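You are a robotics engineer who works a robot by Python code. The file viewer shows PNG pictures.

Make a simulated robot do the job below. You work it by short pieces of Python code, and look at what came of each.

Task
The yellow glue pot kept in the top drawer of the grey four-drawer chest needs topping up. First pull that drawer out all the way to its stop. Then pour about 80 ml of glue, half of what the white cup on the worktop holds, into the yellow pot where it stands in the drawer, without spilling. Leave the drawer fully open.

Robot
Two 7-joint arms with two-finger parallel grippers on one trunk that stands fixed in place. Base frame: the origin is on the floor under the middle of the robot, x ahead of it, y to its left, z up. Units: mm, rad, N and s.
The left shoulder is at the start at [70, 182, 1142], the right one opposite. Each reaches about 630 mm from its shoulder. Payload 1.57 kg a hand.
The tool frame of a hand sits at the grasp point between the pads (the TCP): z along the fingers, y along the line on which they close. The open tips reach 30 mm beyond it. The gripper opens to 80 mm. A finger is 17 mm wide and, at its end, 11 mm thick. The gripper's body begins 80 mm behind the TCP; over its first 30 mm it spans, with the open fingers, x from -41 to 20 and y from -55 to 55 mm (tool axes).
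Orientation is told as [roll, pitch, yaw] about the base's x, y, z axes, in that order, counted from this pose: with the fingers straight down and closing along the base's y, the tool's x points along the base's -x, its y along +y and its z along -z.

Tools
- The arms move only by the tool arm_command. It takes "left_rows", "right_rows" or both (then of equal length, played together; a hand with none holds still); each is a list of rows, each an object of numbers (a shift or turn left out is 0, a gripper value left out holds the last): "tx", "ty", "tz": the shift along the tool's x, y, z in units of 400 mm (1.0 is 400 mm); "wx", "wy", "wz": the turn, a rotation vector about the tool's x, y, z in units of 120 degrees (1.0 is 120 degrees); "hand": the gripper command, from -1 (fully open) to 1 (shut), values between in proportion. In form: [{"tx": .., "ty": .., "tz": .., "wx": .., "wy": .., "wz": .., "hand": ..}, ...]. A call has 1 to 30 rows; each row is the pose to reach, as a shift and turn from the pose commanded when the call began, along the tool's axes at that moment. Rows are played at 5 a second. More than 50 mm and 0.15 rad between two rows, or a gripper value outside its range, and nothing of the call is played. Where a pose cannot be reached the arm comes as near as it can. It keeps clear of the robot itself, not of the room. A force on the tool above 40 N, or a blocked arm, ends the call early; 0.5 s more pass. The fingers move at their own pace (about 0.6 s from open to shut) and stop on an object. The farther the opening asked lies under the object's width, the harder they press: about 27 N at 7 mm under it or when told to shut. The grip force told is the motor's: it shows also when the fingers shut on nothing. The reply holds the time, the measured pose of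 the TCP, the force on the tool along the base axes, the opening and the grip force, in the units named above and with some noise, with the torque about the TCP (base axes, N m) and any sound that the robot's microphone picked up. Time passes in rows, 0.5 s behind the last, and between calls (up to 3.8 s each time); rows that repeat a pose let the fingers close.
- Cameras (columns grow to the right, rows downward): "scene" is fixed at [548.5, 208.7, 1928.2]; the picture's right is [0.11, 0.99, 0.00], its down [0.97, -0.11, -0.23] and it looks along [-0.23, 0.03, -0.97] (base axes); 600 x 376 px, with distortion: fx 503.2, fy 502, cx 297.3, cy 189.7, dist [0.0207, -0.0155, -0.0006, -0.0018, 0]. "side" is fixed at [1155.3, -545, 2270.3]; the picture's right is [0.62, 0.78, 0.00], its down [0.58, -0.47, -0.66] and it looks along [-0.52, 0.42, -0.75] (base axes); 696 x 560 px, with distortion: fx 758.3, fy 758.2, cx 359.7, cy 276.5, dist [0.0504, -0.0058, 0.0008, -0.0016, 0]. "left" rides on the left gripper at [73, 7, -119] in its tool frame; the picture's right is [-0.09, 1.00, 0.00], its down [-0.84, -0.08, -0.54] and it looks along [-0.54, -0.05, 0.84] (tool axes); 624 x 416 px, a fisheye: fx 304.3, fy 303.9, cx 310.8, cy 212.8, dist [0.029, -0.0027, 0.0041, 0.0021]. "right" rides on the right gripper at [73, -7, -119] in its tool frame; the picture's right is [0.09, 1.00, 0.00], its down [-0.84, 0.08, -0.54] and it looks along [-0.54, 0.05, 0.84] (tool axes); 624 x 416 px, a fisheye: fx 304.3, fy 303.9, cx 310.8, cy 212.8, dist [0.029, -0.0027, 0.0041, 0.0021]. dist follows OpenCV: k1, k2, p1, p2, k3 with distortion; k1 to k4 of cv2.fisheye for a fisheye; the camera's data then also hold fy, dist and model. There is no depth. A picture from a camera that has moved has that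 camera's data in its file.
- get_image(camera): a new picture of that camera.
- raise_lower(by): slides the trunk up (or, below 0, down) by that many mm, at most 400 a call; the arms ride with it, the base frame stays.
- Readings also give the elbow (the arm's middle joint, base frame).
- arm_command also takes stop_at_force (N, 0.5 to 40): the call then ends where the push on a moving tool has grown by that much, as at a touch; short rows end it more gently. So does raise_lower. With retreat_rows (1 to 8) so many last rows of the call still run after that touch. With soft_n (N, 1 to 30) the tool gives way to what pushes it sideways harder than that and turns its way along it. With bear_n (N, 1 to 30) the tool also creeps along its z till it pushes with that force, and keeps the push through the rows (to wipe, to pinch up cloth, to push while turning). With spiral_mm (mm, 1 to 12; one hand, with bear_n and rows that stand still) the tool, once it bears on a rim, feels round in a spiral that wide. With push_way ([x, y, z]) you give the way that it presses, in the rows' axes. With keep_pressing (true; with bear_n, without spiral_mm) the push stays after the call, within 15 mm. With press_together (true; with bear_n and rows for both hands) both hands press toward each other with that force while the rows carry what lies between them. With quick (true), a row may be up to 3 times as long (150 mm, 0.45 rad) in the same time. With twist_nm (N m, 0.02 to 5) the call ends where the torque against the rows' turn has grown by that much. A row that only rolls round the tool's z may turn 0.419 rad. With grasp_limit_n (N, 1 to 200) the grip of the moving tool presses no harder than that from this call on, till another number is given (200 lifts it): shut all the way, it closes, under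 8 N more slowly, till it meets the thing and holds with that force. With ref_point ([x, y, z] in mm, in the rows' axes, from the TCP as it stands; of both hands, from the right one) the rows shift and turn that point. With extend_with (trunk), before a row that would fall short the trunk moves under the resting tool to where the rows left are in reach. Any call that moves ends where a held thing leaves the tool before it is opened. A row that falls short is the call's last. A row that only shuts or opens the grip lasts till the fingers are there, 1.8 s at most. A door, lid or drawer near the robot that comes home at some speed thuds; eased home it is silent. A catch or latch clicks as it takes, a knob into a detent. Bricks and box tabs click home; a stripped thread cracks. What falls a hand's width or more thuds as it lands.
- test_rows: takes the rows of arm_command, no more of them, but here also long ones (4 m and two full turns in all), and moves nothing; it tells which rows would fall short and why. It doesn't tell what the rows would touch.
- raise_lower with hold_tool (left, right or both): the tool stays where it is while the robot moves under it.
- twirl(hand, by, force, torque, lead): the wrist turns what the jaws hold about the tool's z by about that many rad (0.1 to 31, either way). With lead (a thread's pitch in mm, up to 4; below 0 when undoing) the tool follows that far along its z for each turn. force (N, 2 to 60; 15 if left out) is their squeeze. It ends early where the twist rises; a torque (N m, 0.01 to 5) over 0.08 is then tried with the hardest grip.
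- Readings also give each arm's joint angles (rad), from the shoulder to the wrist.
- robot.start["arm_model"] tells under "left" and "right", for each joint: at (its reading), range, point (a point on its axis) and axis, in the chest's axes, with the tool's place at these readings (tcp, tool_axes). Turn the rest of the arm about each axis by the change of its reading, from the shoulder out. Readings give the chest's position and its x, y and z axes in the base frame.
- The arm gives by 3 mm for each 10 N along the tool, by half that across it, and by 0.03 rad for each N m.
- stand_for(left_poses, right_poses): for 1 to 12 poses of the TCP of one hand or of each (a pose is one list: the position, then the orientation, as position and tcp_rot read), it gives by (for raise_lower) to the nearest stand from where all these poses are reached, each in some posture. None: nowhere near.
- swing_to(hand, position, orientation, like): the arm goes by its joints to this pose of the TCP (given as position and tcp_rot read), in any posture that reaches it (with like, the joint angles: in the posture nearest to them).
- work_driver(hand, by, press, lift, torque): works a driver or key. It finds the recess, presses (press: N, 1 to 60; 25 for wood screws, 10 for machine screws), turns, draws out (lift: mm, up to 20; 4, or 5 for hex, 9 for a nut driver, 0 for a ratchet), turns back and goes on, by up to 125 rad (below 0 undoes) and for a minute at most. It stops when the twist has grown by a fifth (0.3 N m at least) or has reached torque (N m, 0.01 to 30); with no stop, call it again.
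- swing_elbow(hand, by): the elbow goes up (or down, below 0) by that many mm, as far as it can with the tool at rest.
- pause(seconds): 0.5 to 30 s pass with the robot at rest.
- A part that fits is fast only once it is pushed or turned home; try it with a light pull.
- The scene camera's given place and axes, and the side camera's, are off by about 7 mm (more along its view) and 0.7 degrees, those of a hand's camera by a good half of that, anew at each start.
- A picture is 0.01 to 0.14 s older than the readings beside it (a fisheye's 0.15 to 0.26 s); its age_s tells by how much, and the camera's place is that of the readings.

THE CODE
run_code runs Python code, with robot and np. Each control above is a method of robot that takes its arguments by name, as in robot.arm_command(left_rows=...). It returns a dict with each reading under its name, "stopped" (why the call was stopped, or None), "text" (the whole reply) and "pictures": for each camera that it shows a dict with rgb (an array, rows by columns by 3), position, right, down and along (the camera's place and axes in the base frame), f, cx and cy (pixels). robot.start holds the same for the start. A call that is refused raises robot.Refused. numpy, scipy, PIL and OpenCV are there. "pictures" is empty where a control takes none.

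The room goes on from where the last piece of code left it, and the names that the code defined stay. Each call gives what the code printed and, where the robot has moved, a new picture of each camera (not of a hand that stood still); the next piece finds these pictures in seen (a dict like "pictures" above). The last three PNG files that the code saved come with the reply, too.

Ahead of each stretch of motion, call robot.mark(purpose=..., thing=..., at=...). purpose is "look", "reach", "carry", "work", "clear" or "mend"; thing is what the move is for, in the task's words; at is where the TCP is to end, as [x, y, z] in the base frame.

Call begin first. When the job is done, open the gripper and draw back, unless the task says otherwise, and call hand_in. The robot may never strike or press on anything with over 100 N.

Request:
begin()

```text
The code runs in /workdir/runs/start0.
time_s: 0.0
left_position: [264.0, 344.6, 1113.7]
left_tcp_rot: [-0.001, 0.002, 0.001]
left_ft_force: [1.0, 0.3, -0.3]
left_moment: [-0.03, 0.0, -0.01]
left_grip_width: 79.9
left_finger_force: 0.0
left_joint angles: [0.14, 2.04, 0.293, 1.709, 2.122, -1.901, 0.269]
left_elbow: [78.3, 376.2, 1248.5]
right_position: [277.6, 34.5, 1156.8]
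right_tcp_rot: [-0.003, 0.001, 0.0]
right_ft_force: [0.4, 0.1, 0.1]
right_moment: [-0.04, 0.0, 0.03]
right_grip_width: 80.1
right_finger_force: 0.1
right_joint angles: [2.178, -0.077, -1.227, 1.199, -1.058, 2.009, -1.639]
right_elbow: [245.1, -145.4, 1270.8]
trunk travel left (down, up): [-779.0, 161.0]
chest position: [1.2, 3.2, 1142.3]
chest axes: [[1.0, -0.0002, -0.0018], [0.0002, 1.0, -0.002], [0.0018, 0.002, 1.0]]
at 0 s; pictures: scene, right, left, side
```

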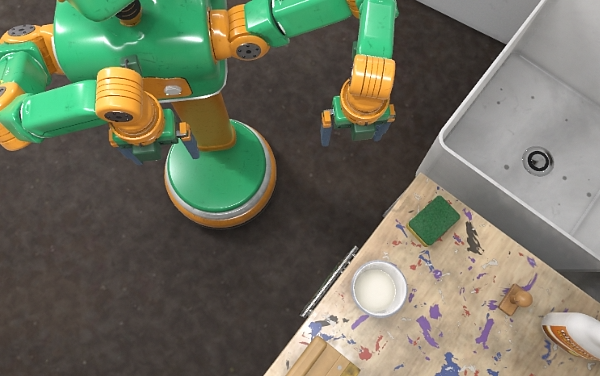

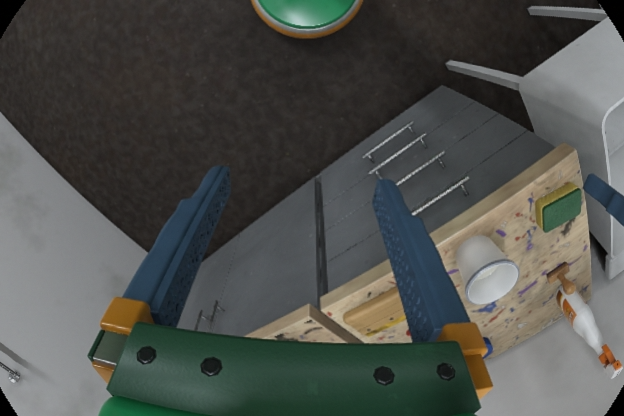

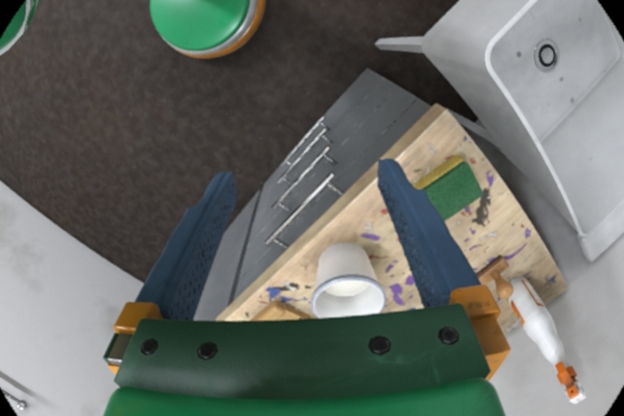

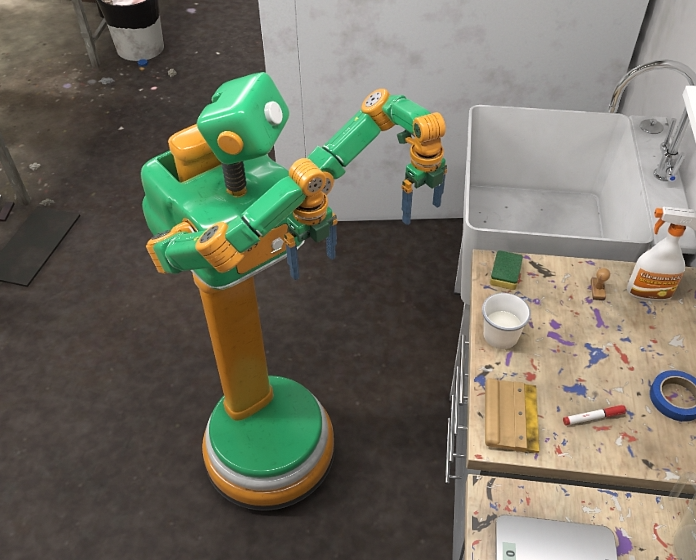

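```python
import cv2, json
from PIL import Image
S=robot.start
print(S.keys())
for k,v in S.items():
    if k not in('pictures',): print(k, v)
for c,p in S['pictures'].items():
    print(c,{k:(v if k!='rgb' else v.shape) for k,v in p.items()})
def up(p,name,s=2,box=None):
    im=p['rgb'] if isinstance(p,dict) else p
    im=np.asarray(im).astype(np.uint8)
    if box: im=im[box[1]:box[3],box[0]:box[2]]
    Image.fromarray(cv2.resize(im,None,fx=s,fy=s,interpolation=cv2.INTER_CUBIC)).save(name)
P0=S['pictures']
up(P0['scene'],'a.png',5,(270,160,510,376))
up(P0['side'],'b.png',4,(420,230,696,500))
up(P0['left'],'c.png',4,(220,60,500,340))
```

```text
dict_keys(['stopped', 'text', 'time_s', 'left_position', 'left_tcp_rot', 'left_ft_force', 'left_moment', 'left_grip_width', 'left_finger_force', 'left_joint angles', 'left_elbow', 'right_position', 'right_tcp_rot', 'right_ft_force', 'right_moment', 'right_grip_width', 'right_finger_force', 'right_joint angles', 'right_elbow', 'trunk travel left (down, up)', 'chest position', 'chest axes', 'pictures', 'arm_model'])
stopped None
text time_s: 0.0
left_position: [264.0, 344.6, 1113.7]
left_tcp_rot: [-0.001, 0.002, 0.001]
left_ft_force: [1.0, 0.3, -0.3]
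left_moment: [-0.03, 0.0, -0.01]
left_grip_width: 79.9
left_finger_force: 0.0
left_joint angles: [0.14, 2.04, 0.293, 1.709, 2.122, -1.901, 0.269]
left_elbow: [78.3, 376.2, 1248.5]
right_position: [277.6, 34.5, 1156.8]
right_tcp_rot: [-0.003, 0.001, 0.0]
right_ft_force: [0.4, 0.1, 0.1]
right_moment: [-0.04, 0.0, 0.03]
right_grip_width: 80.1
right_finger_force: 0.1
right_joint angles: [2.178, -0.077, -1.227, 1.199, -1.058, 2.009, -1.639]
right_elbow: [245.1, -145.4, 1270.8]
trunk travel left (down, up): [-779.0, 161.0]
chest position: [1.2, 3.2, 1142.3]
chest axes: [[1.0, -0.0002, -0.0018], [0.0002, 1.0, -0.002], [0.0018, 0.002, 1.0]]
time_s 0.0
left_position [264.0, 344.6, 1113.7]
left_tcp_rot [-0.001, 0.002, 0.001]
left_ft_force [1.0, 0.3, -0.3]
left_moment [-0.03, 0.0, -0.01]
left_grip_width 79.9
left_finger_force 0.0
left_joint angles [0.14, 2.04, 0.293, 1.709, 2.122, -1.901, 0.269]
left_elbow [78.3, 376.2, 1248.5]
right_position [277.6, 34.5, 1156.8]
right_tcp_rot [-0.003, 0.001, 0.0]
right_ft_force [0.4, 0.1, 0.1]
right_moment [-0.04, 0.0, 0.03]
right_grip_width 80.1
right_finger_force 0.1
right_joint angles [2.178, -0.077, -1.227, 1.199, -1.058, 2.009, -1.639]
right_elbow [245.1, -145.4, 1270.8]
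trunk travel left (down, up) [-779.0, 161.0]
chest position [1.2, 3.2, 1142.3]
chest axes [[1.0, -0.0002, -0.0018], [0.0002, 1.0, -0.002], [0.0018, 0.002, 1.0]]
arm_model {'left': {'at': [0.1398, 2.03994, 0.29356, 1.70903, 2.12267, -1.89997, 0.26948], 'range': [[-1.15192, 2.96706], [-0.40143, 2.56563], [-2.56563, 2.56563], [0.03491, 2.51327], [-2.86234, 2.86234], [-2.00713, 2.00713], [-3.00197, 3.00197]], 'point': [[68.0, 127.5, 0.2], [68.0, 179.8, 0.3], [63.8, 238.1, 29.7], [74.4, 371.4, 107.2], [134.6, 374.4, 139.3], [259.5, 339.8, 183.8], [259.7, 339.9, 128.8]], 'axis': [[0.0, -1.0, -0.002], [0.99, -0.0003, 0.1412], [0.0638, -0.891, -0.4494], [0.407, 0.4344, -0.8035], [-0.9113, 0.2531, -0.3248], [-0.2664, -0.9639, -0.0035], [-0.0025, -0.003, 1.0]], 'slides': [False, False, False, False, False, False, False], 'tcp': [260.1, 340.4, -26.2], 'tool_axes': [[-1.0, 0.0002, -0.0025], [0.0002, 1.0, 0.003], [0.0025, 0.003, -1.0]]}, 'right': {'at': [2.178, -0.07749, -1.22627, 1.19991, -1.05802, 2.00957, -1.63886], 'range': [[-1.15192, 2.96706], [-0.40143, 2.56563], [-2.56563, 2.56563], [0.03491, 2.51327], [-2.86234, 2.86234], [-2.00713, 2.00713], [-3.00197, 3.00197]], 'point': [[68.0, -132.1, -0.3], [68.0, -184.3, -0.4], [121.6, -179.3, 36.9], [240.9, -146.6, 129.4], [264.0, -94.5, 167.0], [272.3, 29.2, 225.7], [272.4, 29.3, 170.7]], 'axis': [[0.0, -1.0, -0.002], [0.572, 0.0016, -0.8203], [0.8178, 0.0763, 0.5704], [-0.5169, -0.3382, 0.7864], [0.0607, 0.9018, 0.4278], [-0.9977, 0.0683, -0.0026], [0.0028, 0.0031, -1.0]], 'slides': [False, False, False, False, False, False, False], 'tcp': [272.9, 29.8, 15.7], 'tool_axes': [[-1.0, 0.0004, -0.0028], [0.0004, 1.0, 0.0031], [0.0028, 0.0031, -1.0]]}}
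scene {'position': array([ 548.5,  208.7, 1928.2]), 'right': array([0.1147, 0.9934, 0.    ]), 'down': array([ 0.9675, -0.1117, -0.2267]), 'along': array([-0.2252,  0.026 , -0.974 ]), 'f': 503.2, 'cx': 297.3, 'cy': 189.7, 'fy': 502.0, 'dist': array([ 0.0207, -0.0155, -0.0006, -0.0018,  0.    ]), 'model': 'radial', 'age_s': 0.059, 'rgb': (376, 600, 3)}
right {'position': array([ 203.7,   27.9, 1275.4]), 'right': array([-0.0912,  0.9958, -0.0019]), 'down': array([0.8373, 0.0778, 0.5411]), 'along': array([ 0.539 ,  0.0477, -0.8409]), 'f': 304.3, 'cx': 310.8, 'cy': 212.8, 'fy': 303.9, 'dist': array([ 0.029 , -0.0027,  0.0041,  0.0021]), 'model': 'fisheye', 'age_s': 0.191, 'rgb': (416, 624, 3)}
left {'position': array([ 191.6,  351.3, 1232.5]), 'right': array([ 9.180e-02,  9.958e-01, -5.000e-04]), 'down': array([ 0.8381, -0.077 ,  0.54  ]), 'along': array([ 0.5377, -0.05  , -0.8417]), 'f': 304.3, 'cx': 310.8, 'cy': 212.8, 'fy': 303.9, 'dist': array([ 0.029 , -0.0027,  0.0041,  0.0021]), 'model': 'fisheye', 'age_s': 0.207, 'rgb': (416, 624, 3)}
side {'position': array([1155.3, -545. , 2270.3]), 'right': array([0.6249, 0.7807, 0.    ]), 'down': array([ 0.5832, -0.4668, -0.6648]), 'along': array([-0.519 ,  0.4154, -0.747 ]), 'f': 758.3, 'cx': 359.7, 'cy': 276.5, 'fy': 758.2, 'dist': array([ 0.0504, -0.0058,  0.0008, -0.0016,  0.    ]), 'model': 'radial', 'age_s': 0.066, 'rgb': (560, 696, 3)}
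at 0 s; pictures: a.png, b.png, c.png
```

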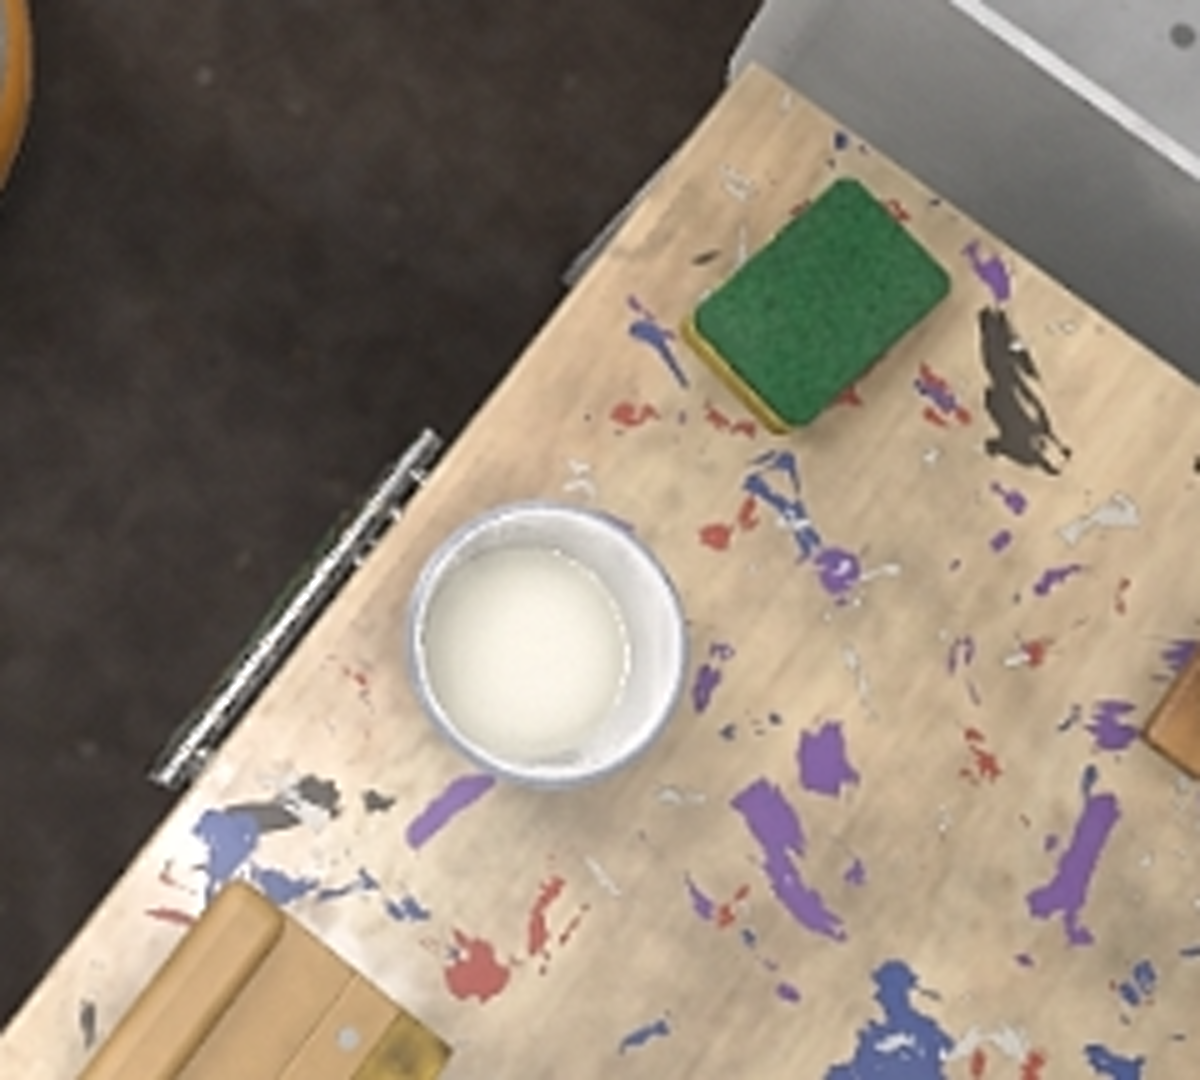

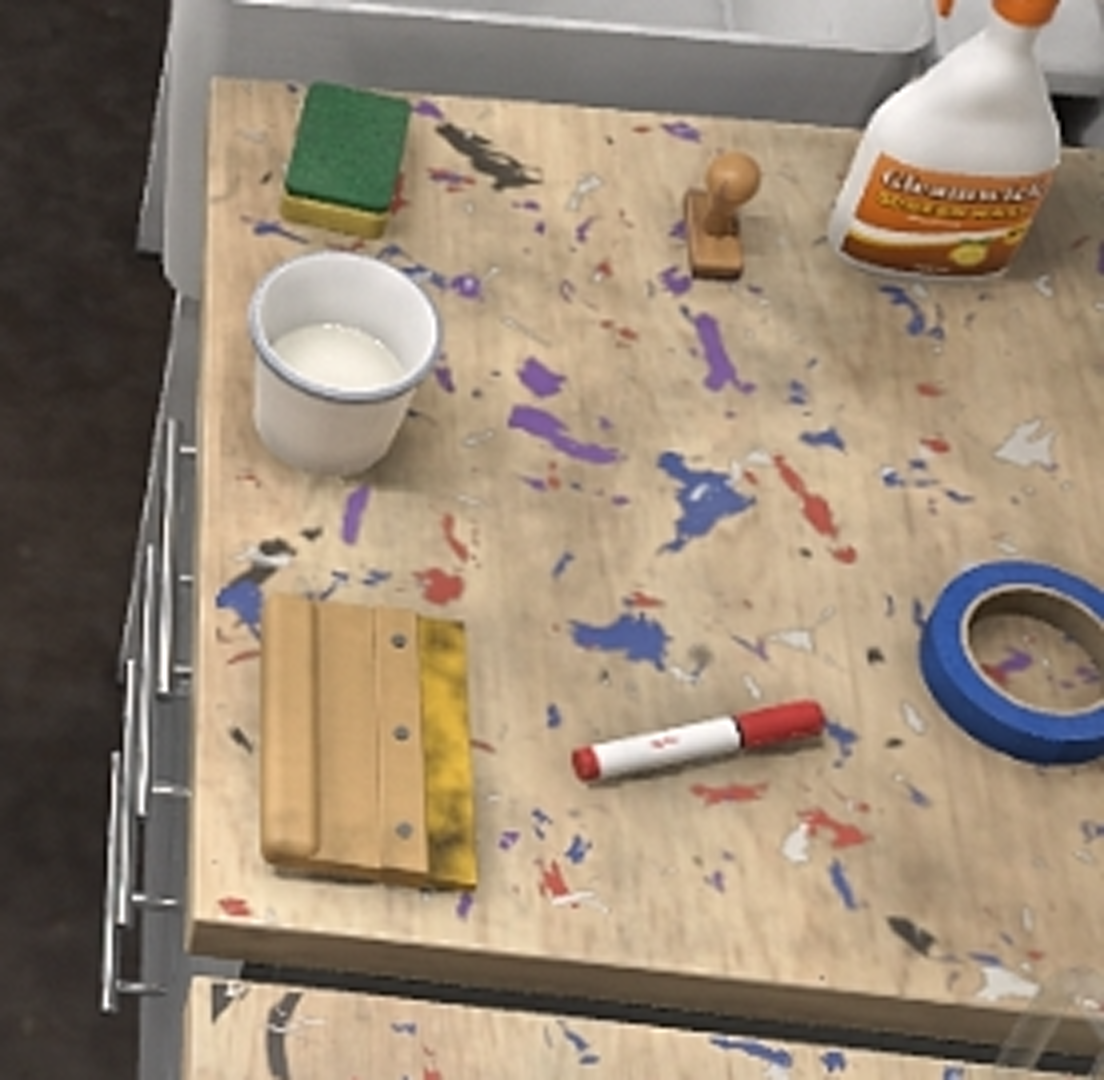

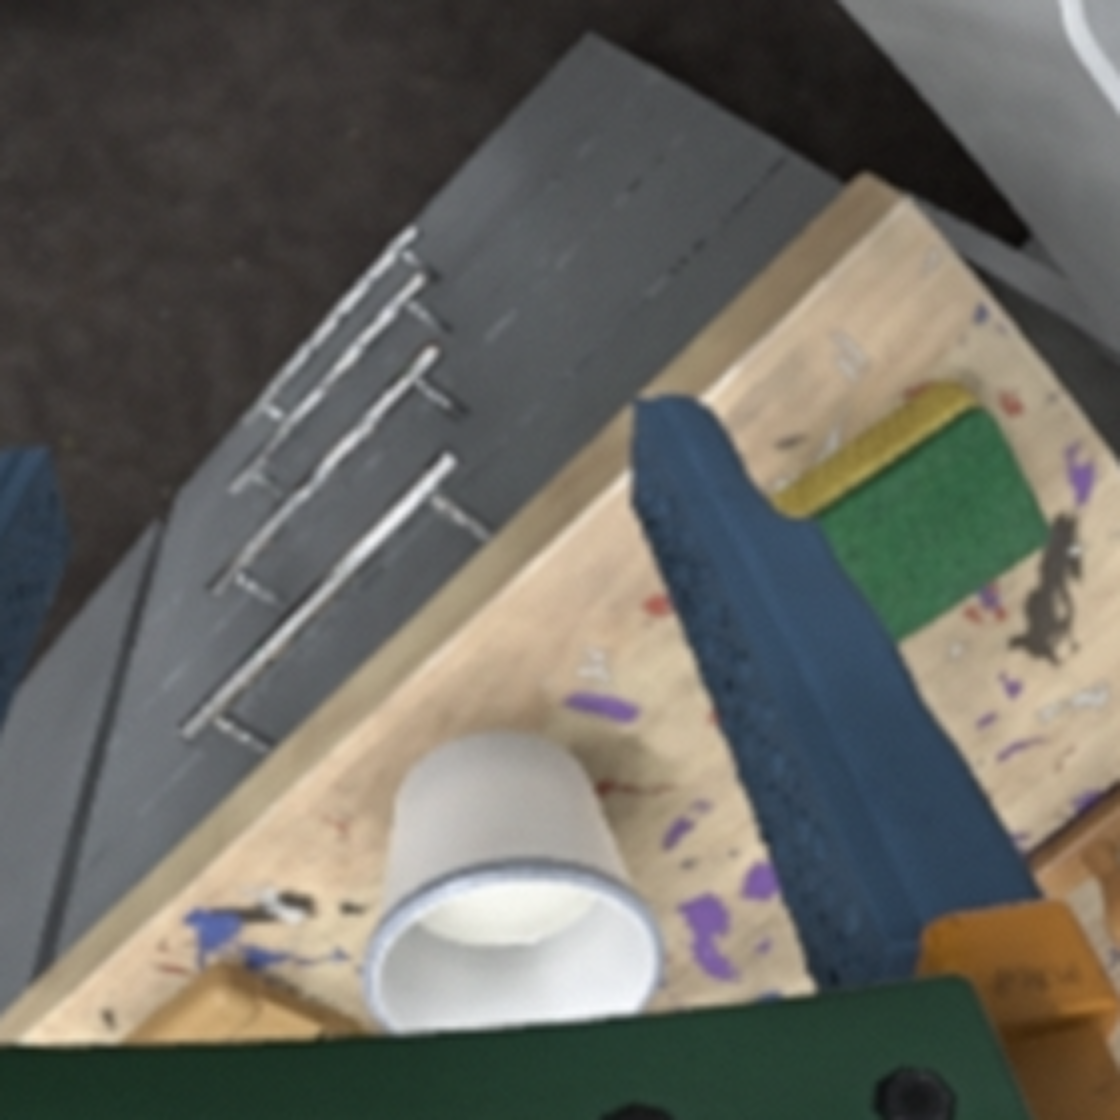

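```python
from scipy.spatial.transform import Rotation as Rot
from scipy.optimize import least_squares
np.set_printoptions(precision=3,suppress=True,linewidth=160)
def KM(p): return np.array([[p['f'],0,p['cx']],[0,p['fy'],p['cy']],[0,0,1.]])
def RM(p): return np.array([p['right'],p['down'],p['along']])
def ray(p,uv):
    uv=np.array(uv,float).reshape(-1,1,2)
    if p['model']=='fisheye': n=cv2.fisheye.undistortPoints(uv,KM(p),np.array(p['dist'],float))
    else: n=cv2.undistortPoints(uv,KM(p),np.array(p['dist'],float))
    n=n.reshape(-1,2); d=np.c_[n,np.ones(len(n))]@RM(p)
    d/=np.linalg.norm(d,axis=1)[:,None]
    return d[0] if len(d)==1 else d
def proj(p,X):
    X=np.array(X,float).reshape(-1,3); c=(X-p['position'])@RM(p).T
    if p['model']=='fisheye':
        r=np.hypot(c[:,0],c[:,1]); th=np.arctan2(r,c[:,2]); k=p['dist']
        td=th*(1+k[0]*th**2+k[1]*th**4+k[2]*th**6+k[3]*th**8)
        uv=np.c_[p['f']*td*c[:,0]/np.maximum(r,1e-9)+p['cx'],p['fy']*td*c[:,1]/np.maximum(r,1e-9)+p['cy']]
    else:
        uv=cv2.projectPoints(c.reshape(-1,1,3),np.zeros(3),np.zeros(3),KM(p),np.array(p['dist'],float))[0].reshape(-1,2)
    return uv[0] if len(uv)==1 else uv
def tri(obs):
    A=np.zeros((3,3));b=np.zeros(3)
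    for p,uv in obs:
        d=ray(p,uv);M=np.eye(3)-np.outer(d,d);A+=M;b+=M@p['position']
    X=np.linalg.solve(A,b)
    return X,[np.round(proj(p,X)-uv,1).tolist() for p,uv in obs]
def onz(p,uv,z):
    d=ray(p,uv)
    if d.ndim==1: return p['position']+d*(z-p['position'][2])/d[2]
    return p['position']+d*((z-p['position'][2])/d[:,2])[:,None]
def un(uv,s,box): return np.array([(uv[0]+.5)/s-.5+box[0],(uv[1]+.5)/s-.5+box[1]])
up(P0['right'],'a.png',4,(310,80,600,360))
up(P0['right'],'b.png',10,(430,210,540,320))
up(P0['left'],'c.png',10,(295,225,405,335))
```

```text
at 0 s; pictures: a.png, b.png, c.png
```

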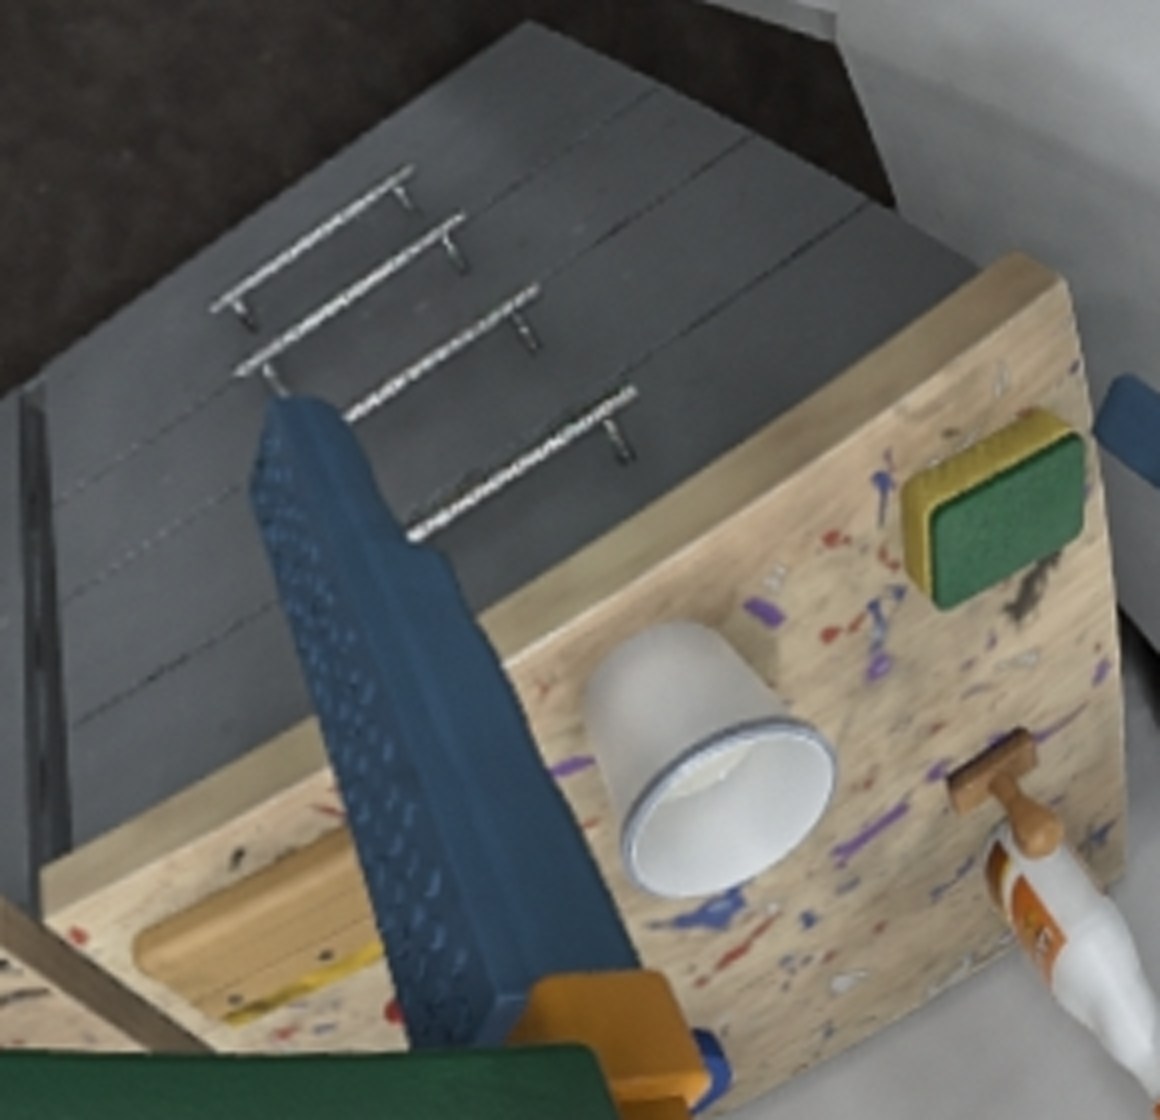

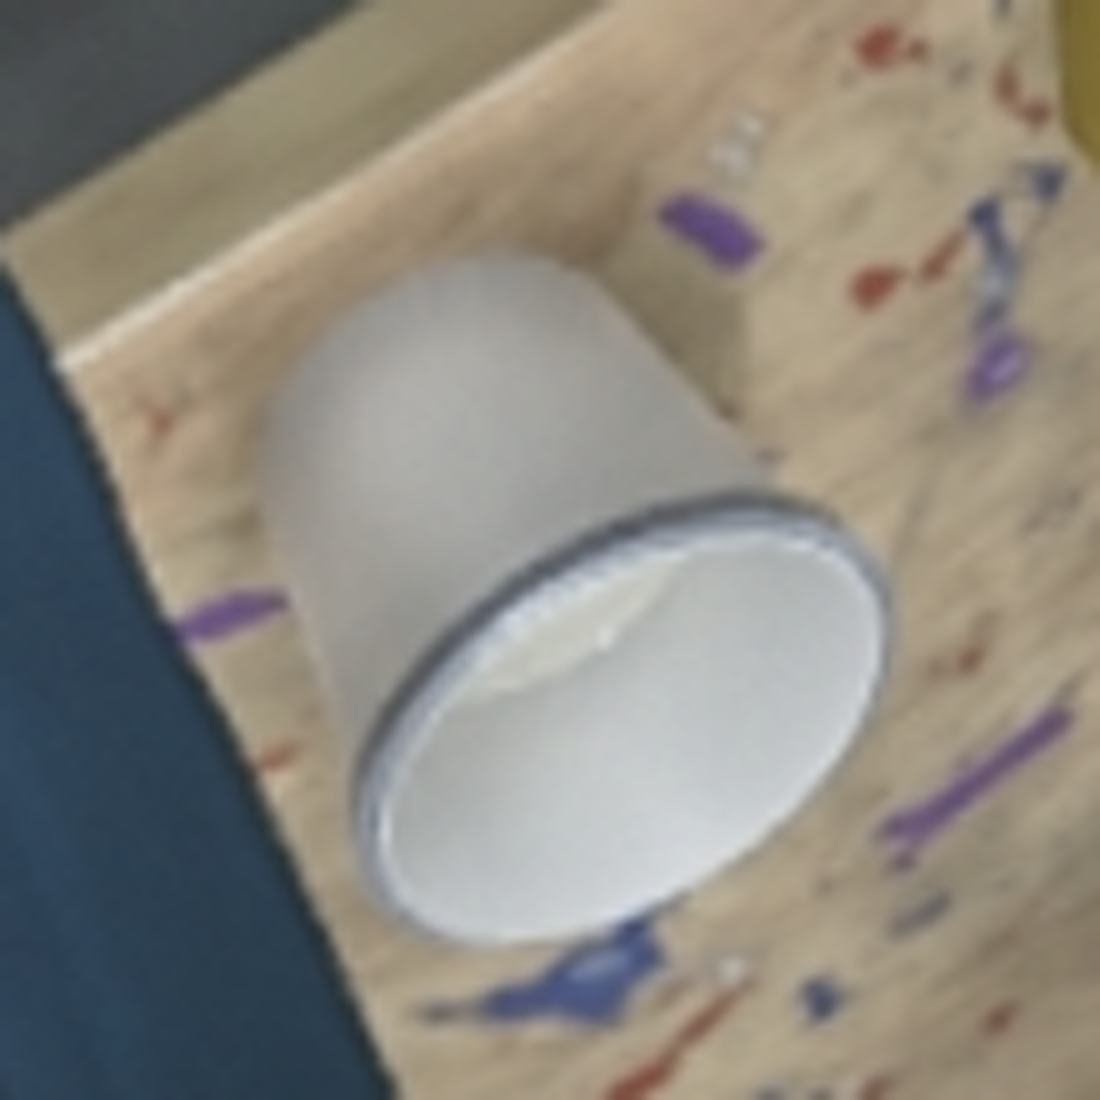

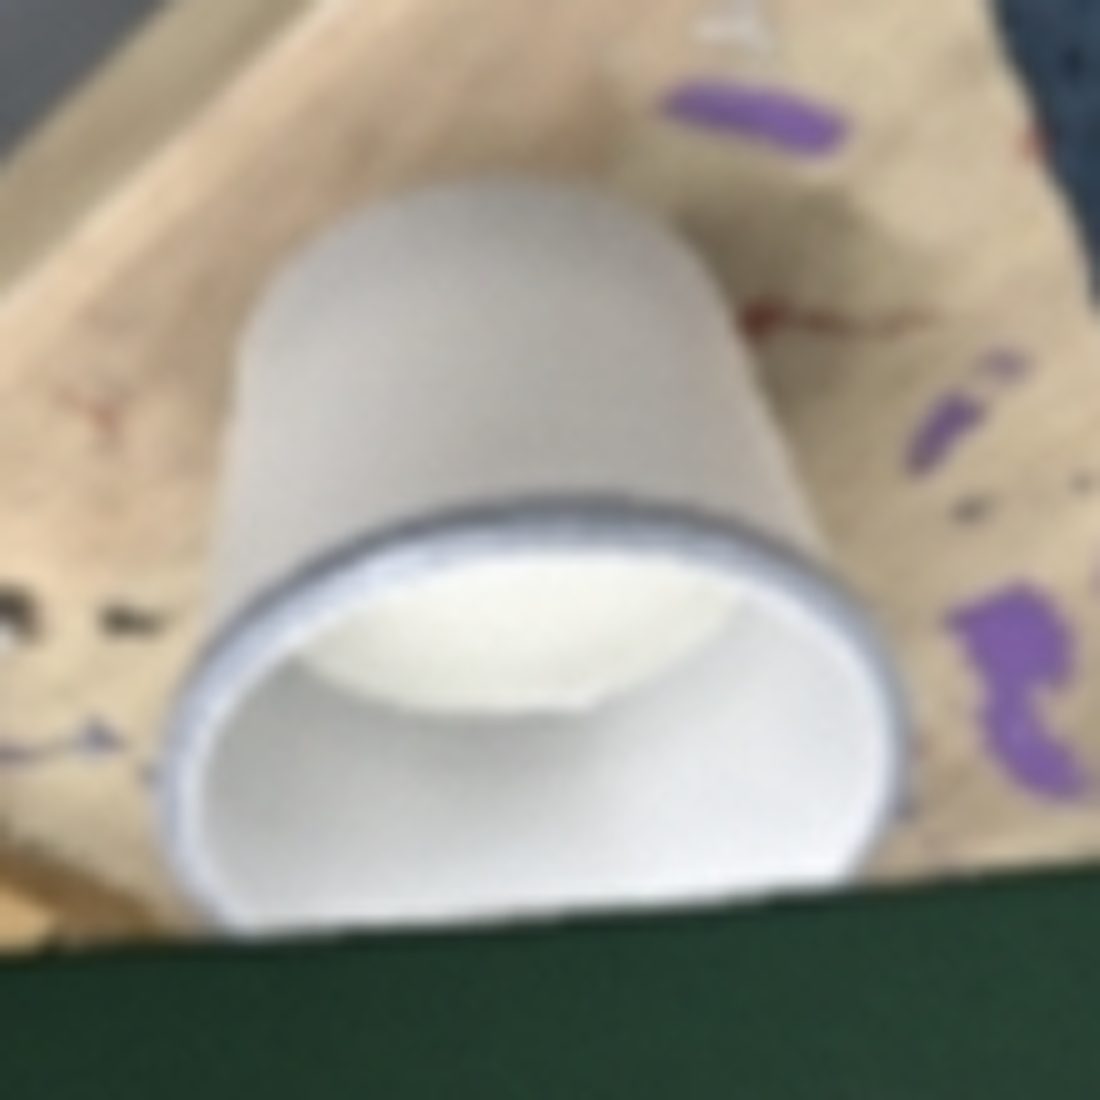

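```python
sc=lambda uv:(P0['scene'],un(uv,5,(270,160)))
sd=lambda uv:(P0['side'],un(uv,4,(420,230)))
lf=lambda uv:(P0['left'],un(uv,4,(220,60)))
rt=lambda uv:(P0['right'],un(uv,4,(310,80)))
F={
'corner':[sc((755,63)),sd((212,77)),lf((908,200)),rt((1062,278))],
'corner2':[sd((190,918)),rt((45,917))],
'hL':[sc((432,432)),sd((173,420)),lf((451,457)),rt((636,391))],
'hR':[sc((158,778)),sd((164,694)),lf((186,735))],
'h2L':[sd((150,546)),lf((435,350)),rt((539,289))],
'postL':[lf((432,497)),rt((607,418)),sd((178,450))],
'red':[sc((632,413)),lf((657,604)),rt((833,538))],
'red2':[sc((713,537)),rt((829,634))],
'purple':[sc((838,570)),sd((465,286)),rt((878,666))],
'dark':[sc((378,800)),sd((312,534)),lf((350,908))],
'dark2':[sc((706,258)),sd((268,177)),lf((790,441)),rt((953,433))],
'purple2':[sc((824,757)),sd((540,377)),lf((706,918))],
'red3':[sd((234,906)),rt((78,936))],
'dark3':[sc((88,1020)),sd((240,738)),rt((238,857))],
'cuprim':[sc((547,645)),sd((345,327)),rt((728,806))],
'cornerbot':[lf((868,172)),rt((1020,252))],
'floorcorner':[lf((590,33)),rt((530,20))],
}
for k,o in F.items(): print(k,*tri(o))
```

```text
corner [288.307 515.561 865.053] [[2.3, -3.0], [-1.0, 1.6], [-1.2, 1.9], [-0.4, 1.3]]
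corner2 [704.315  95.189 864.831] [[-0.5, 0.3], [0.5, 0.2]]
hL [421.097 366.915 761.359] [[2.6, -3.3], [-1.4, 1.9], [-0.1, 2.1], [-1.1, 1.2]]
hR [562.701 224.093 761.463] [[3.6, -3.0], [-1.3, 2.7], [-1.5, 2.6]]
h2L [418.131 368.769 626.963] [[-1.0, 0.4], [0.7, -0.0], [0.4, 0.6]]
postL [436.688 358.93  759.785] [[0.5, 0.1], [0.3, 0.3], [-0.7, 0.4]]
red [436.335 436.068 862.136] [[1.5, -1.9], [-0.2, 1.2], [-2.2, 0.2]]
red2 [491.572 460.825 865.784] [[1.5, -2.2], [-2.5, 1.3]]
purple [509.964 510.31  868.271] [[1.7, -2.8], [-0.7, 1.7], [-0.9, 2.0]]
dark [580.695 308.031 867.743] [[2.2, -2.7], [-0.8, 2.4], [-0.5, 2.3]]
dark2 [372.383 480.064 867.53 ] [[2.7, -3.0], [-1.4, 1.6], [-0.2, 2.4], [-1.3, 1.0]]
purple2 [588.804 475.662 885.296] [[-3.1, 0.4], [-2.9, 2.1], [7.6, 2.2]]
red3 [714.691 114.656 868.78 ] [[-0.8, 0.6], [0.8, 0.4]]
dark3 [650.25  182.387 871.433] [[2.7, -3.4], [-0.8, 2.2], [-1.4, 2.5]]
cuprim [527.993 371.821 952.123] [[2.0, -3.0], [-0.8, 2.2], [-0.7, 2.5]]
cornerbot [284.78  515.662 833.158] [[0.1, 0.7], [0.1, -0.4]]
floorcorner [305.467 534.466 151.827] [[-0.1, -0.8], [-0.1, 0.8]]
at 0 s; pictures: none, as the robot has not moved
```

```python
def getp(c):
    r=robot.get_image(camera=c)
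    return r['pictures'][c] if 'pictures' in r else r
def avg(c,n=8):
    ps=[getp(c) for _ in range(n)]
    p=dict(ps[-1]); p['rgb']=np.mean([q['rgb'].astype(float) for q in ps],0)
    for k in('position','right','down','along'): p[k]=np.mean([q[k] for q in ps],0)
    return p
r=robot.get_image(camera='scene'); print(r.keys(), r.get('text'))
r=robot.get_image(camera='scene'); print(r.get('text'))
up(P0['scene'],'a.png',4,(90,70,410,190))
up(P0['side'],'b.png',6,(270,150,460,300))
print(onz(P0['left'],(567,290),866),onz(P0['right'],un((1125,880),4,(310,80)),866))
```

```text
dict_keys(['stopped', 'text', 'taken', 'pictures']) taken
taken
[702.386 923.583 866.   ] [700.919 929.534 866.   ]
at 0 s; pictures: a.png, b.png
```

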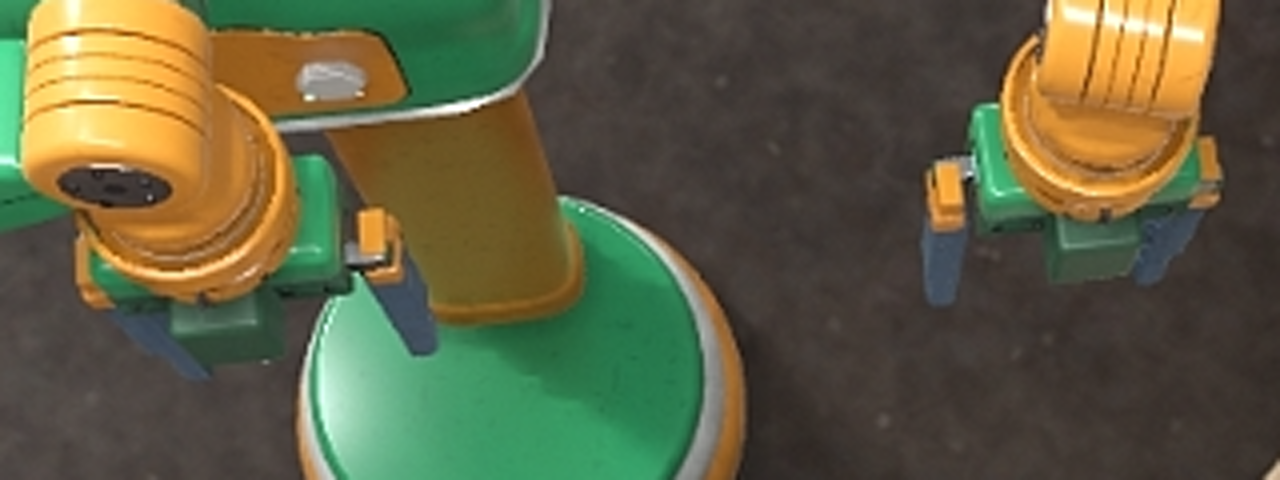

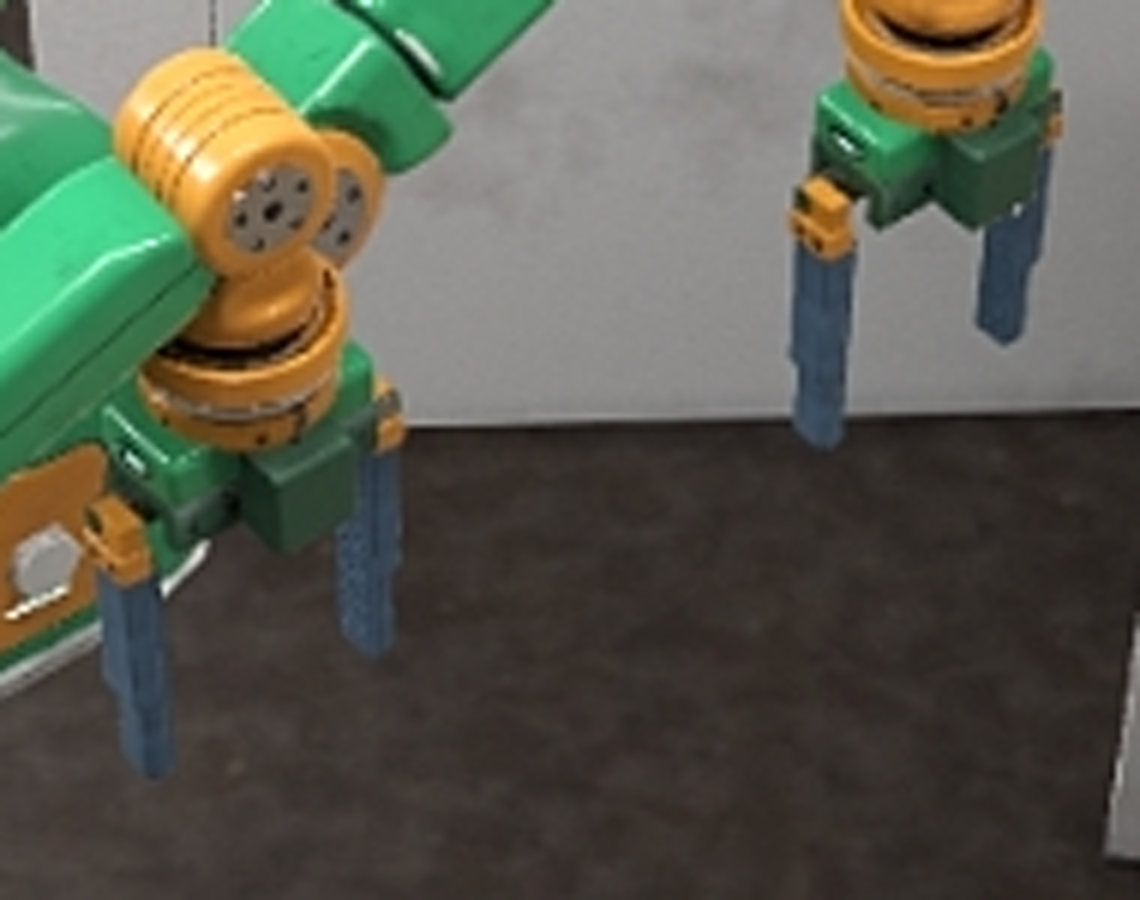

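```python
R0=np.diag([-1.,1,-1])
def Rof(rpy): return Rot.from_euler('xyz',rpy).as_matrix()@R0
def rpyof(R): return Rot.from_matrix(R@R0.T).as_euler('xyz')
def pose(r,h): return np.array(r[h+'_position']),Rof(r[h+'_tcp_rot'])
def corr(p,c):
    q=dict(p); R=RM(p); q['position']=p['position']+c[:3]@R
    R2=Rot.from_rotvec(c[3:]).as_matrix().T@R
    q['right'],q['down'],q['along']=R2; return q
names=['scene','side','left','right']
def camname(p): 
    for n_ in names:
        if P0[n_] is p: return n_
pl,Rl=pose(S,'left');pr,Rr=pose(S,'right')
known=[('scene',un((940,299),4,(90,70)),pl+Rl@[0,-44,29]),('scene',un((1148,279),4,(90,70)),pl+Rl@[0,44,29]),
('scene',un((424,349),4,(90,70)),pr+Rr@[0,44,29]),('scene',un((199,372),4,(90,70)),pr+Rr@[0,-44,29]),
('side',un((820,438),6,(270,150)),pl+Rl@[0,-44,29]),('side',un((1001,333),6,(270,150)),pl+Rl@[0,44,29]),
('side',un((150,768),6,(270,150)),pr+Rr@[0,-44,29]),('side',un((369,646),6,(270,150)),pr+Rr@[0,44,29])]
for c,uv,X in known: print(c,proj(P0[c],X)-uv)
for h,(p_,R_) in(('left',(pl,Rl)),('right',(pr,Rr))):
    print(h,proj(P0[h],p_+R_@[0,-40,30]),proj(P0[h],p_+R_@[0,40,30]))
keys=[k for k in F if k!='purple2']
plane=['corner','corner2','red','red2','purple','dark','dark2','red3','dark3']
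def res(x):
    C={n_:corr(P0[n_],x[6*i:6*i+6]) for i,n_ in enumerate(names)}
    X=x[24:-1].reshape(-1,3); out=[]
    for k,Xk in zip(keys,X):
        for p,uv in F[k]: out+=list((proj(C[camname(p)],Xk)-uv)/0.5)
        if k in plane: out.append((Xk[2]-x[-1])/0.3)
    for c,uv,Xk in known: out+=list((proj(C[c],Xk)-uv)/1.2)
    for i,n_ in enumerate(names):
        s=(5,0.008) if i<2 else (2.5,0.005)
        out+=list(x[6*i:6*i+3]/s[0])+list(x[6*i+3:6*i+6]/s[1])
    return np.array(out)
x0=np.r_[np.zeros(24),np.ravel([tri(F[k])[0] for k in keys]),866]
sol=least_squares(res,x0,x_scale='jac',loss='soft_l1');x=sol.x
CC={n_:x[6*i:6*i+6] for i,n_ in enumerate(names)}
print(sol.cost,CC,x[-1])
PT=dict(zip(keys,x[24:-1].reshape(-1,3)))
for k in keys: print(k,PT[k])
A0={c:corr(avg(c,6),CC[c]) for c in names}
up(A0['scene'],'a.png',14,(342,252,418,328))
up(A0['side'],'b.png',14,(470,283,546,359))
```

```text
scene [ 5.892 -8.011]
scene [ 3.203 -8.464]
scene [ 5.023 -6.875]
scene [ 7.96 -6.92]
side [-0.526 -2.465]
side [-1.664 -1.732]
side [ 0.445 -2.256]
side [-1.276 -1.679]
left [239.44  184.035] [383.693 171.98 ]
right [238.181 174.362] [382.005 186.035]
25.061609830360407 {'scene': array([ 1.352, -5.446,  5.977,  0.008,  0.008, -0.002]), 'side': array([ 1.155, -0.256,  1.784,  0.002, -0.002,  0.001]), 'left': array([ 3.319,  0.726, -4.488,  0.005,  0.001, -0.002]), 'right': array([ 1.708, -2.585, -3.624, -0.001,  0.004,  0.   ])} 869.9022055364773
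corner [281.68  519.982 869.827]
corner2 [698.866  96.797 869.806]
hL [413.691 371.992 764.34 ]
hR [553.785 231.513 762.291]
h2L [413.101 371.499 629.737]
postL [432.144 361.822 762.363]
red [427.675 439.935 869.916]
red2 [482.555 467.632 869.93 ]
purple [501.751 516.115 869.873]
dark [571.753 314.015 869.875]
dark2 [365.521 484.828 869.964]
red3 [710.021 116.874 869.956]
dark3 [641.948 188.538 869.97 ]
cuprim [520.109 377.409 952.732]
cornerbot [280.516 519.988 835.587]
floorcorner [299.589 538.613 157.917]
at 0 s; pictures: a.png, b.png
```

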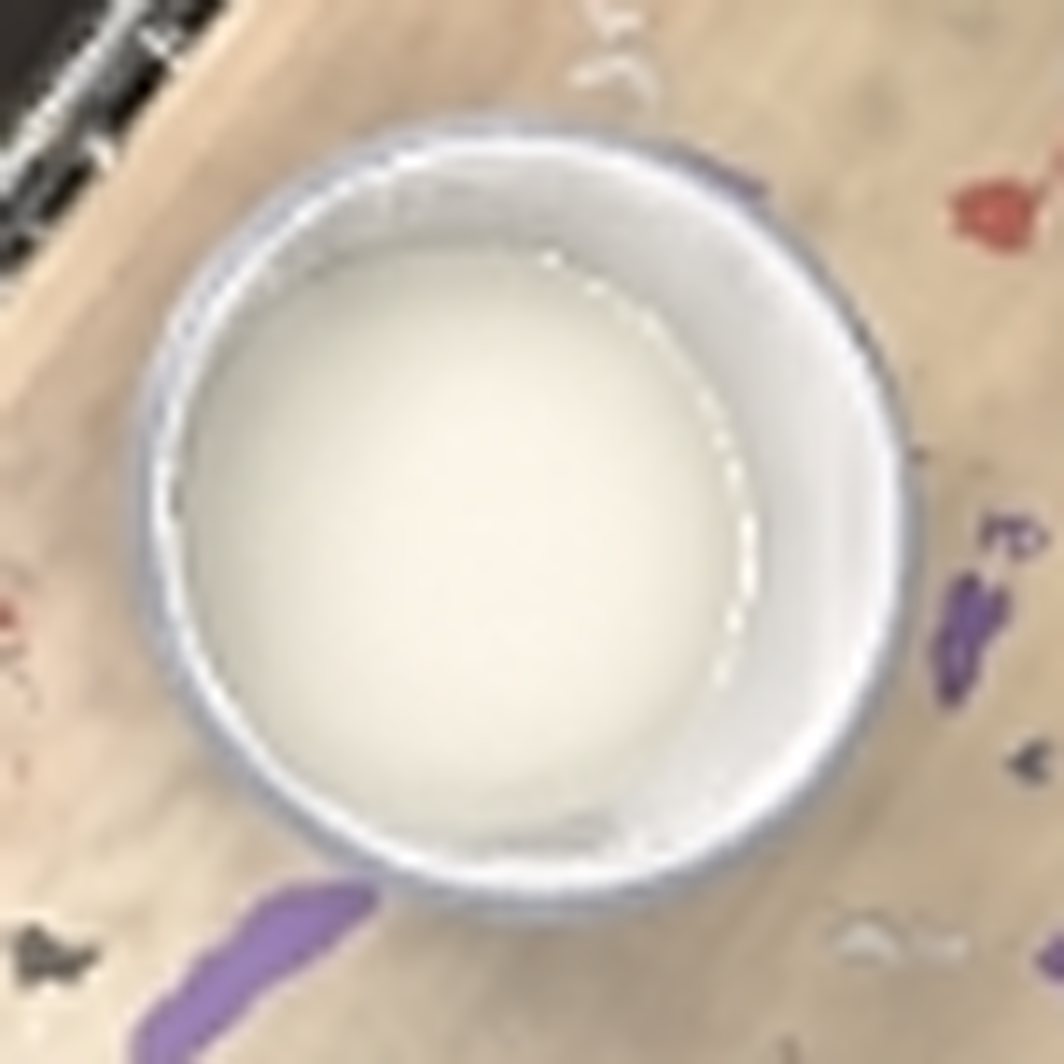

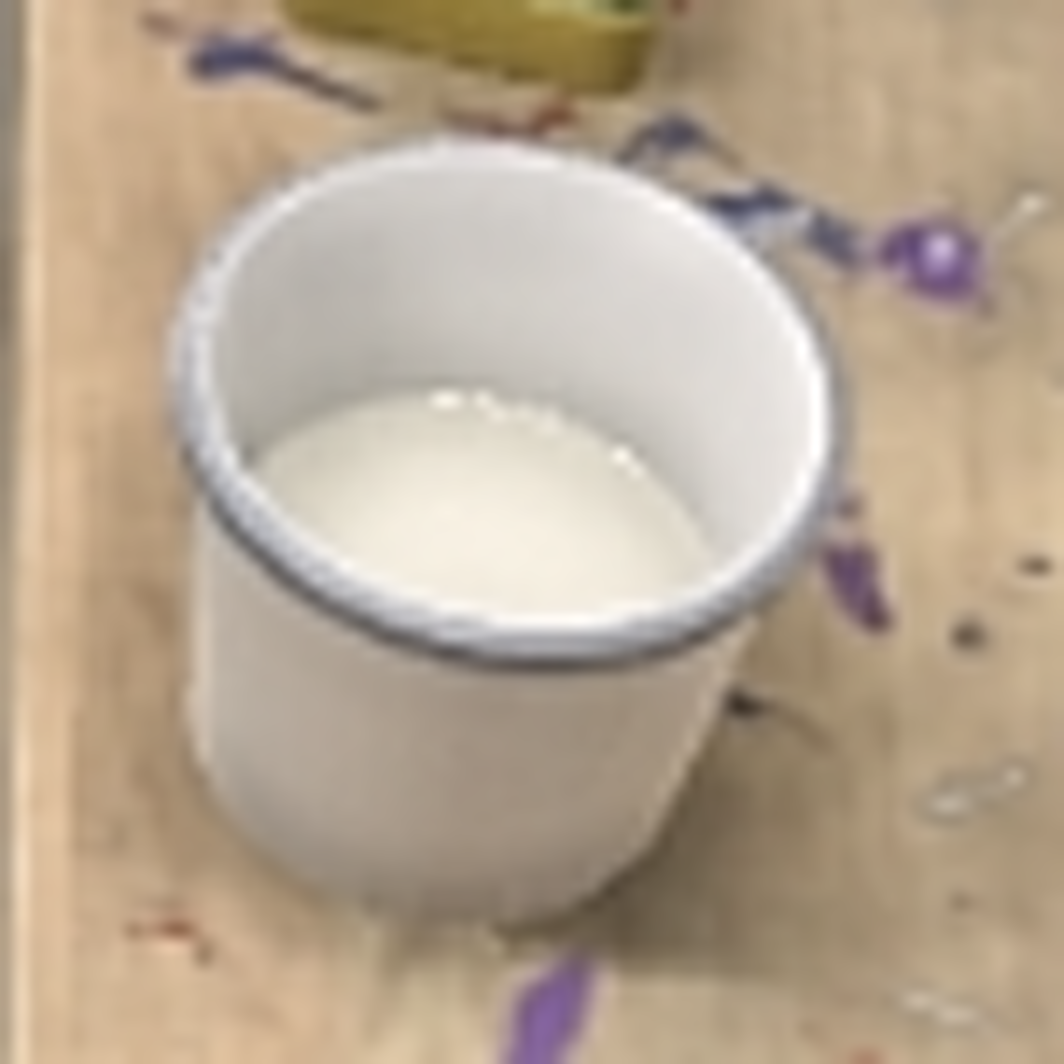

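```python
def circ(c,r,z,n=720):
    t=np.linspace(0,2*np.pi,n); return np.c_[c[0]+r*np.cos(t),c[1]+r*np.sin(t),np.full(n,z)]
def dcirc(p,uv,c,r,z):
    q=proj(p,circ(c,r,z)).astype(np.float32)
    return cv2.pointPolygonTest(q.reshape(-1,1,2),(float(uv[0]),float(uv[1])),True)
a=lambda L:[(A0['scene'],un(u,14,(342,252))) for u in L]
b=lambda L:[(A0['side'],un(u,14,(470,283))) for u in L]
l_=lambda L:[(A0['left'],un(u,10,(295,225))) for u in L]
r_=lambda L:[(A0['right'],un(u,10,(430,210))) for u in L]
rim=a([(130,500),(500,115),(922,520),(540,918),(240,800),(815,790),(240,225),(800,235)])+b([(168,370),(460,130),(850,420),(560,672),(300,600),(760,610),(270,185)])+l_([(160,800),(570,495),(915,750),(300,570),(820,565)])+r_([(352,820),(490,948),(892,630),(740,492),(500,590),(760,850)])
liq=a([(470,242),(762,550),(690,365),(725,700),(600,820),(300,285),(480,850)])+b([(450,385),(300,420),(600,425),(715,545),(250,470)])+l_([(300,655),(480,718),(650,680),(750,600)])+r_([(480,700),(600,650),(675,570)])
def fitc(obs,x0,fixc=None):
    def f(x):
        c=x[:2] if fixc is None else fixc
        return [np.linalg.norm(onz(p,uv,x[3])[:2]-c)-x[2] for p,uv in obs]
    s=least_squares(f,x0); return s.x,np.round(s.fun,1)
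xr,e=fitc(rim,[520,377,53,952]);print('rim',xr,e)
print('liq',*fitc(liq,[520,377,42,905]));print('liq',*fitc(liq,[520,377,42,905],xr[:2]))
sil=b([(192,550),(188,700),(760,620),(715,725),(660,830)])+l_([(212,590),(225,470),(240,350),(705,260),(765,410),(825,545)])+r_([(262,520),(300,630),(340,735),(600,285),(690,385),(765,475)])
for p,uv in sil:
    d=ray(p,uv);o=p['position'];t=(xr[:2]-o[:2])@d[:2]/(d[:2]@d[:2]);X=o+t*d
    print(round(X[2],1),round(np.linalg.norm(X[:2]-xr[:2]),1))
bot=b([(450,925),(300,885),(580,900)])+l_([(490,175),(350,215),(620,198)])+r_([(480,252),(340,325)])
print([round(np.linalg.norm(onz(p,uv,871)[:2]-xr[:2]),1) for p,uv in bot])
```

```text
rim [519.773 376.886  54.575 956.744] [-1.4 -0.6 -0.7 -2.  -0.3 -2.5 -0.7 -0.2 -1.   0.8 -0.8  1.1  1.5  0.5 -0.  -2.4  1.7 -0.4  0.3  0.3  0.2  2.1 -1.9  0.6  2.1  4. ]
liq [520.591 377.726  41.92  906.377] [-0.4 -0.7 -1.8 -0.2  0.6  0.4  1.3  1.3  0.9  1.1  0.1 -0.4 -1.3 -0.2 -0.1  0.2 -0.1  0.6 -1.3]
liq [  520.    12593.032    41.99    907.02 ] [-1.2  0.1 -1.6  0.8  1.5 -0.8  2.   0.6 -0.3  1.2  0.8 -1.7 -2.  -0.3  0.3  0.8  0.   0.8 -1.1]
903.0 43.9
864.0 40.0
918.1 46.5
889.1 43.8
858.6 39.4
917.2 44.4
890.8 42.1
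862.1 39.2
854.3 38.7
892.9 42.8
924.5 47.0
869.8 41.6
899.1 45.0
925.9 47.1
867.2 39.4
900.9 42.4
928.4 44.2
[np.float64(41.3), np.float64(42.1), np.float64(40.9), np.float64(41.6), np.float64(40.9), np.float64(41.3), np.float64(41.1), np.float64(40.5)]
at 0 s; pictures: none, as the robot has not moved
```

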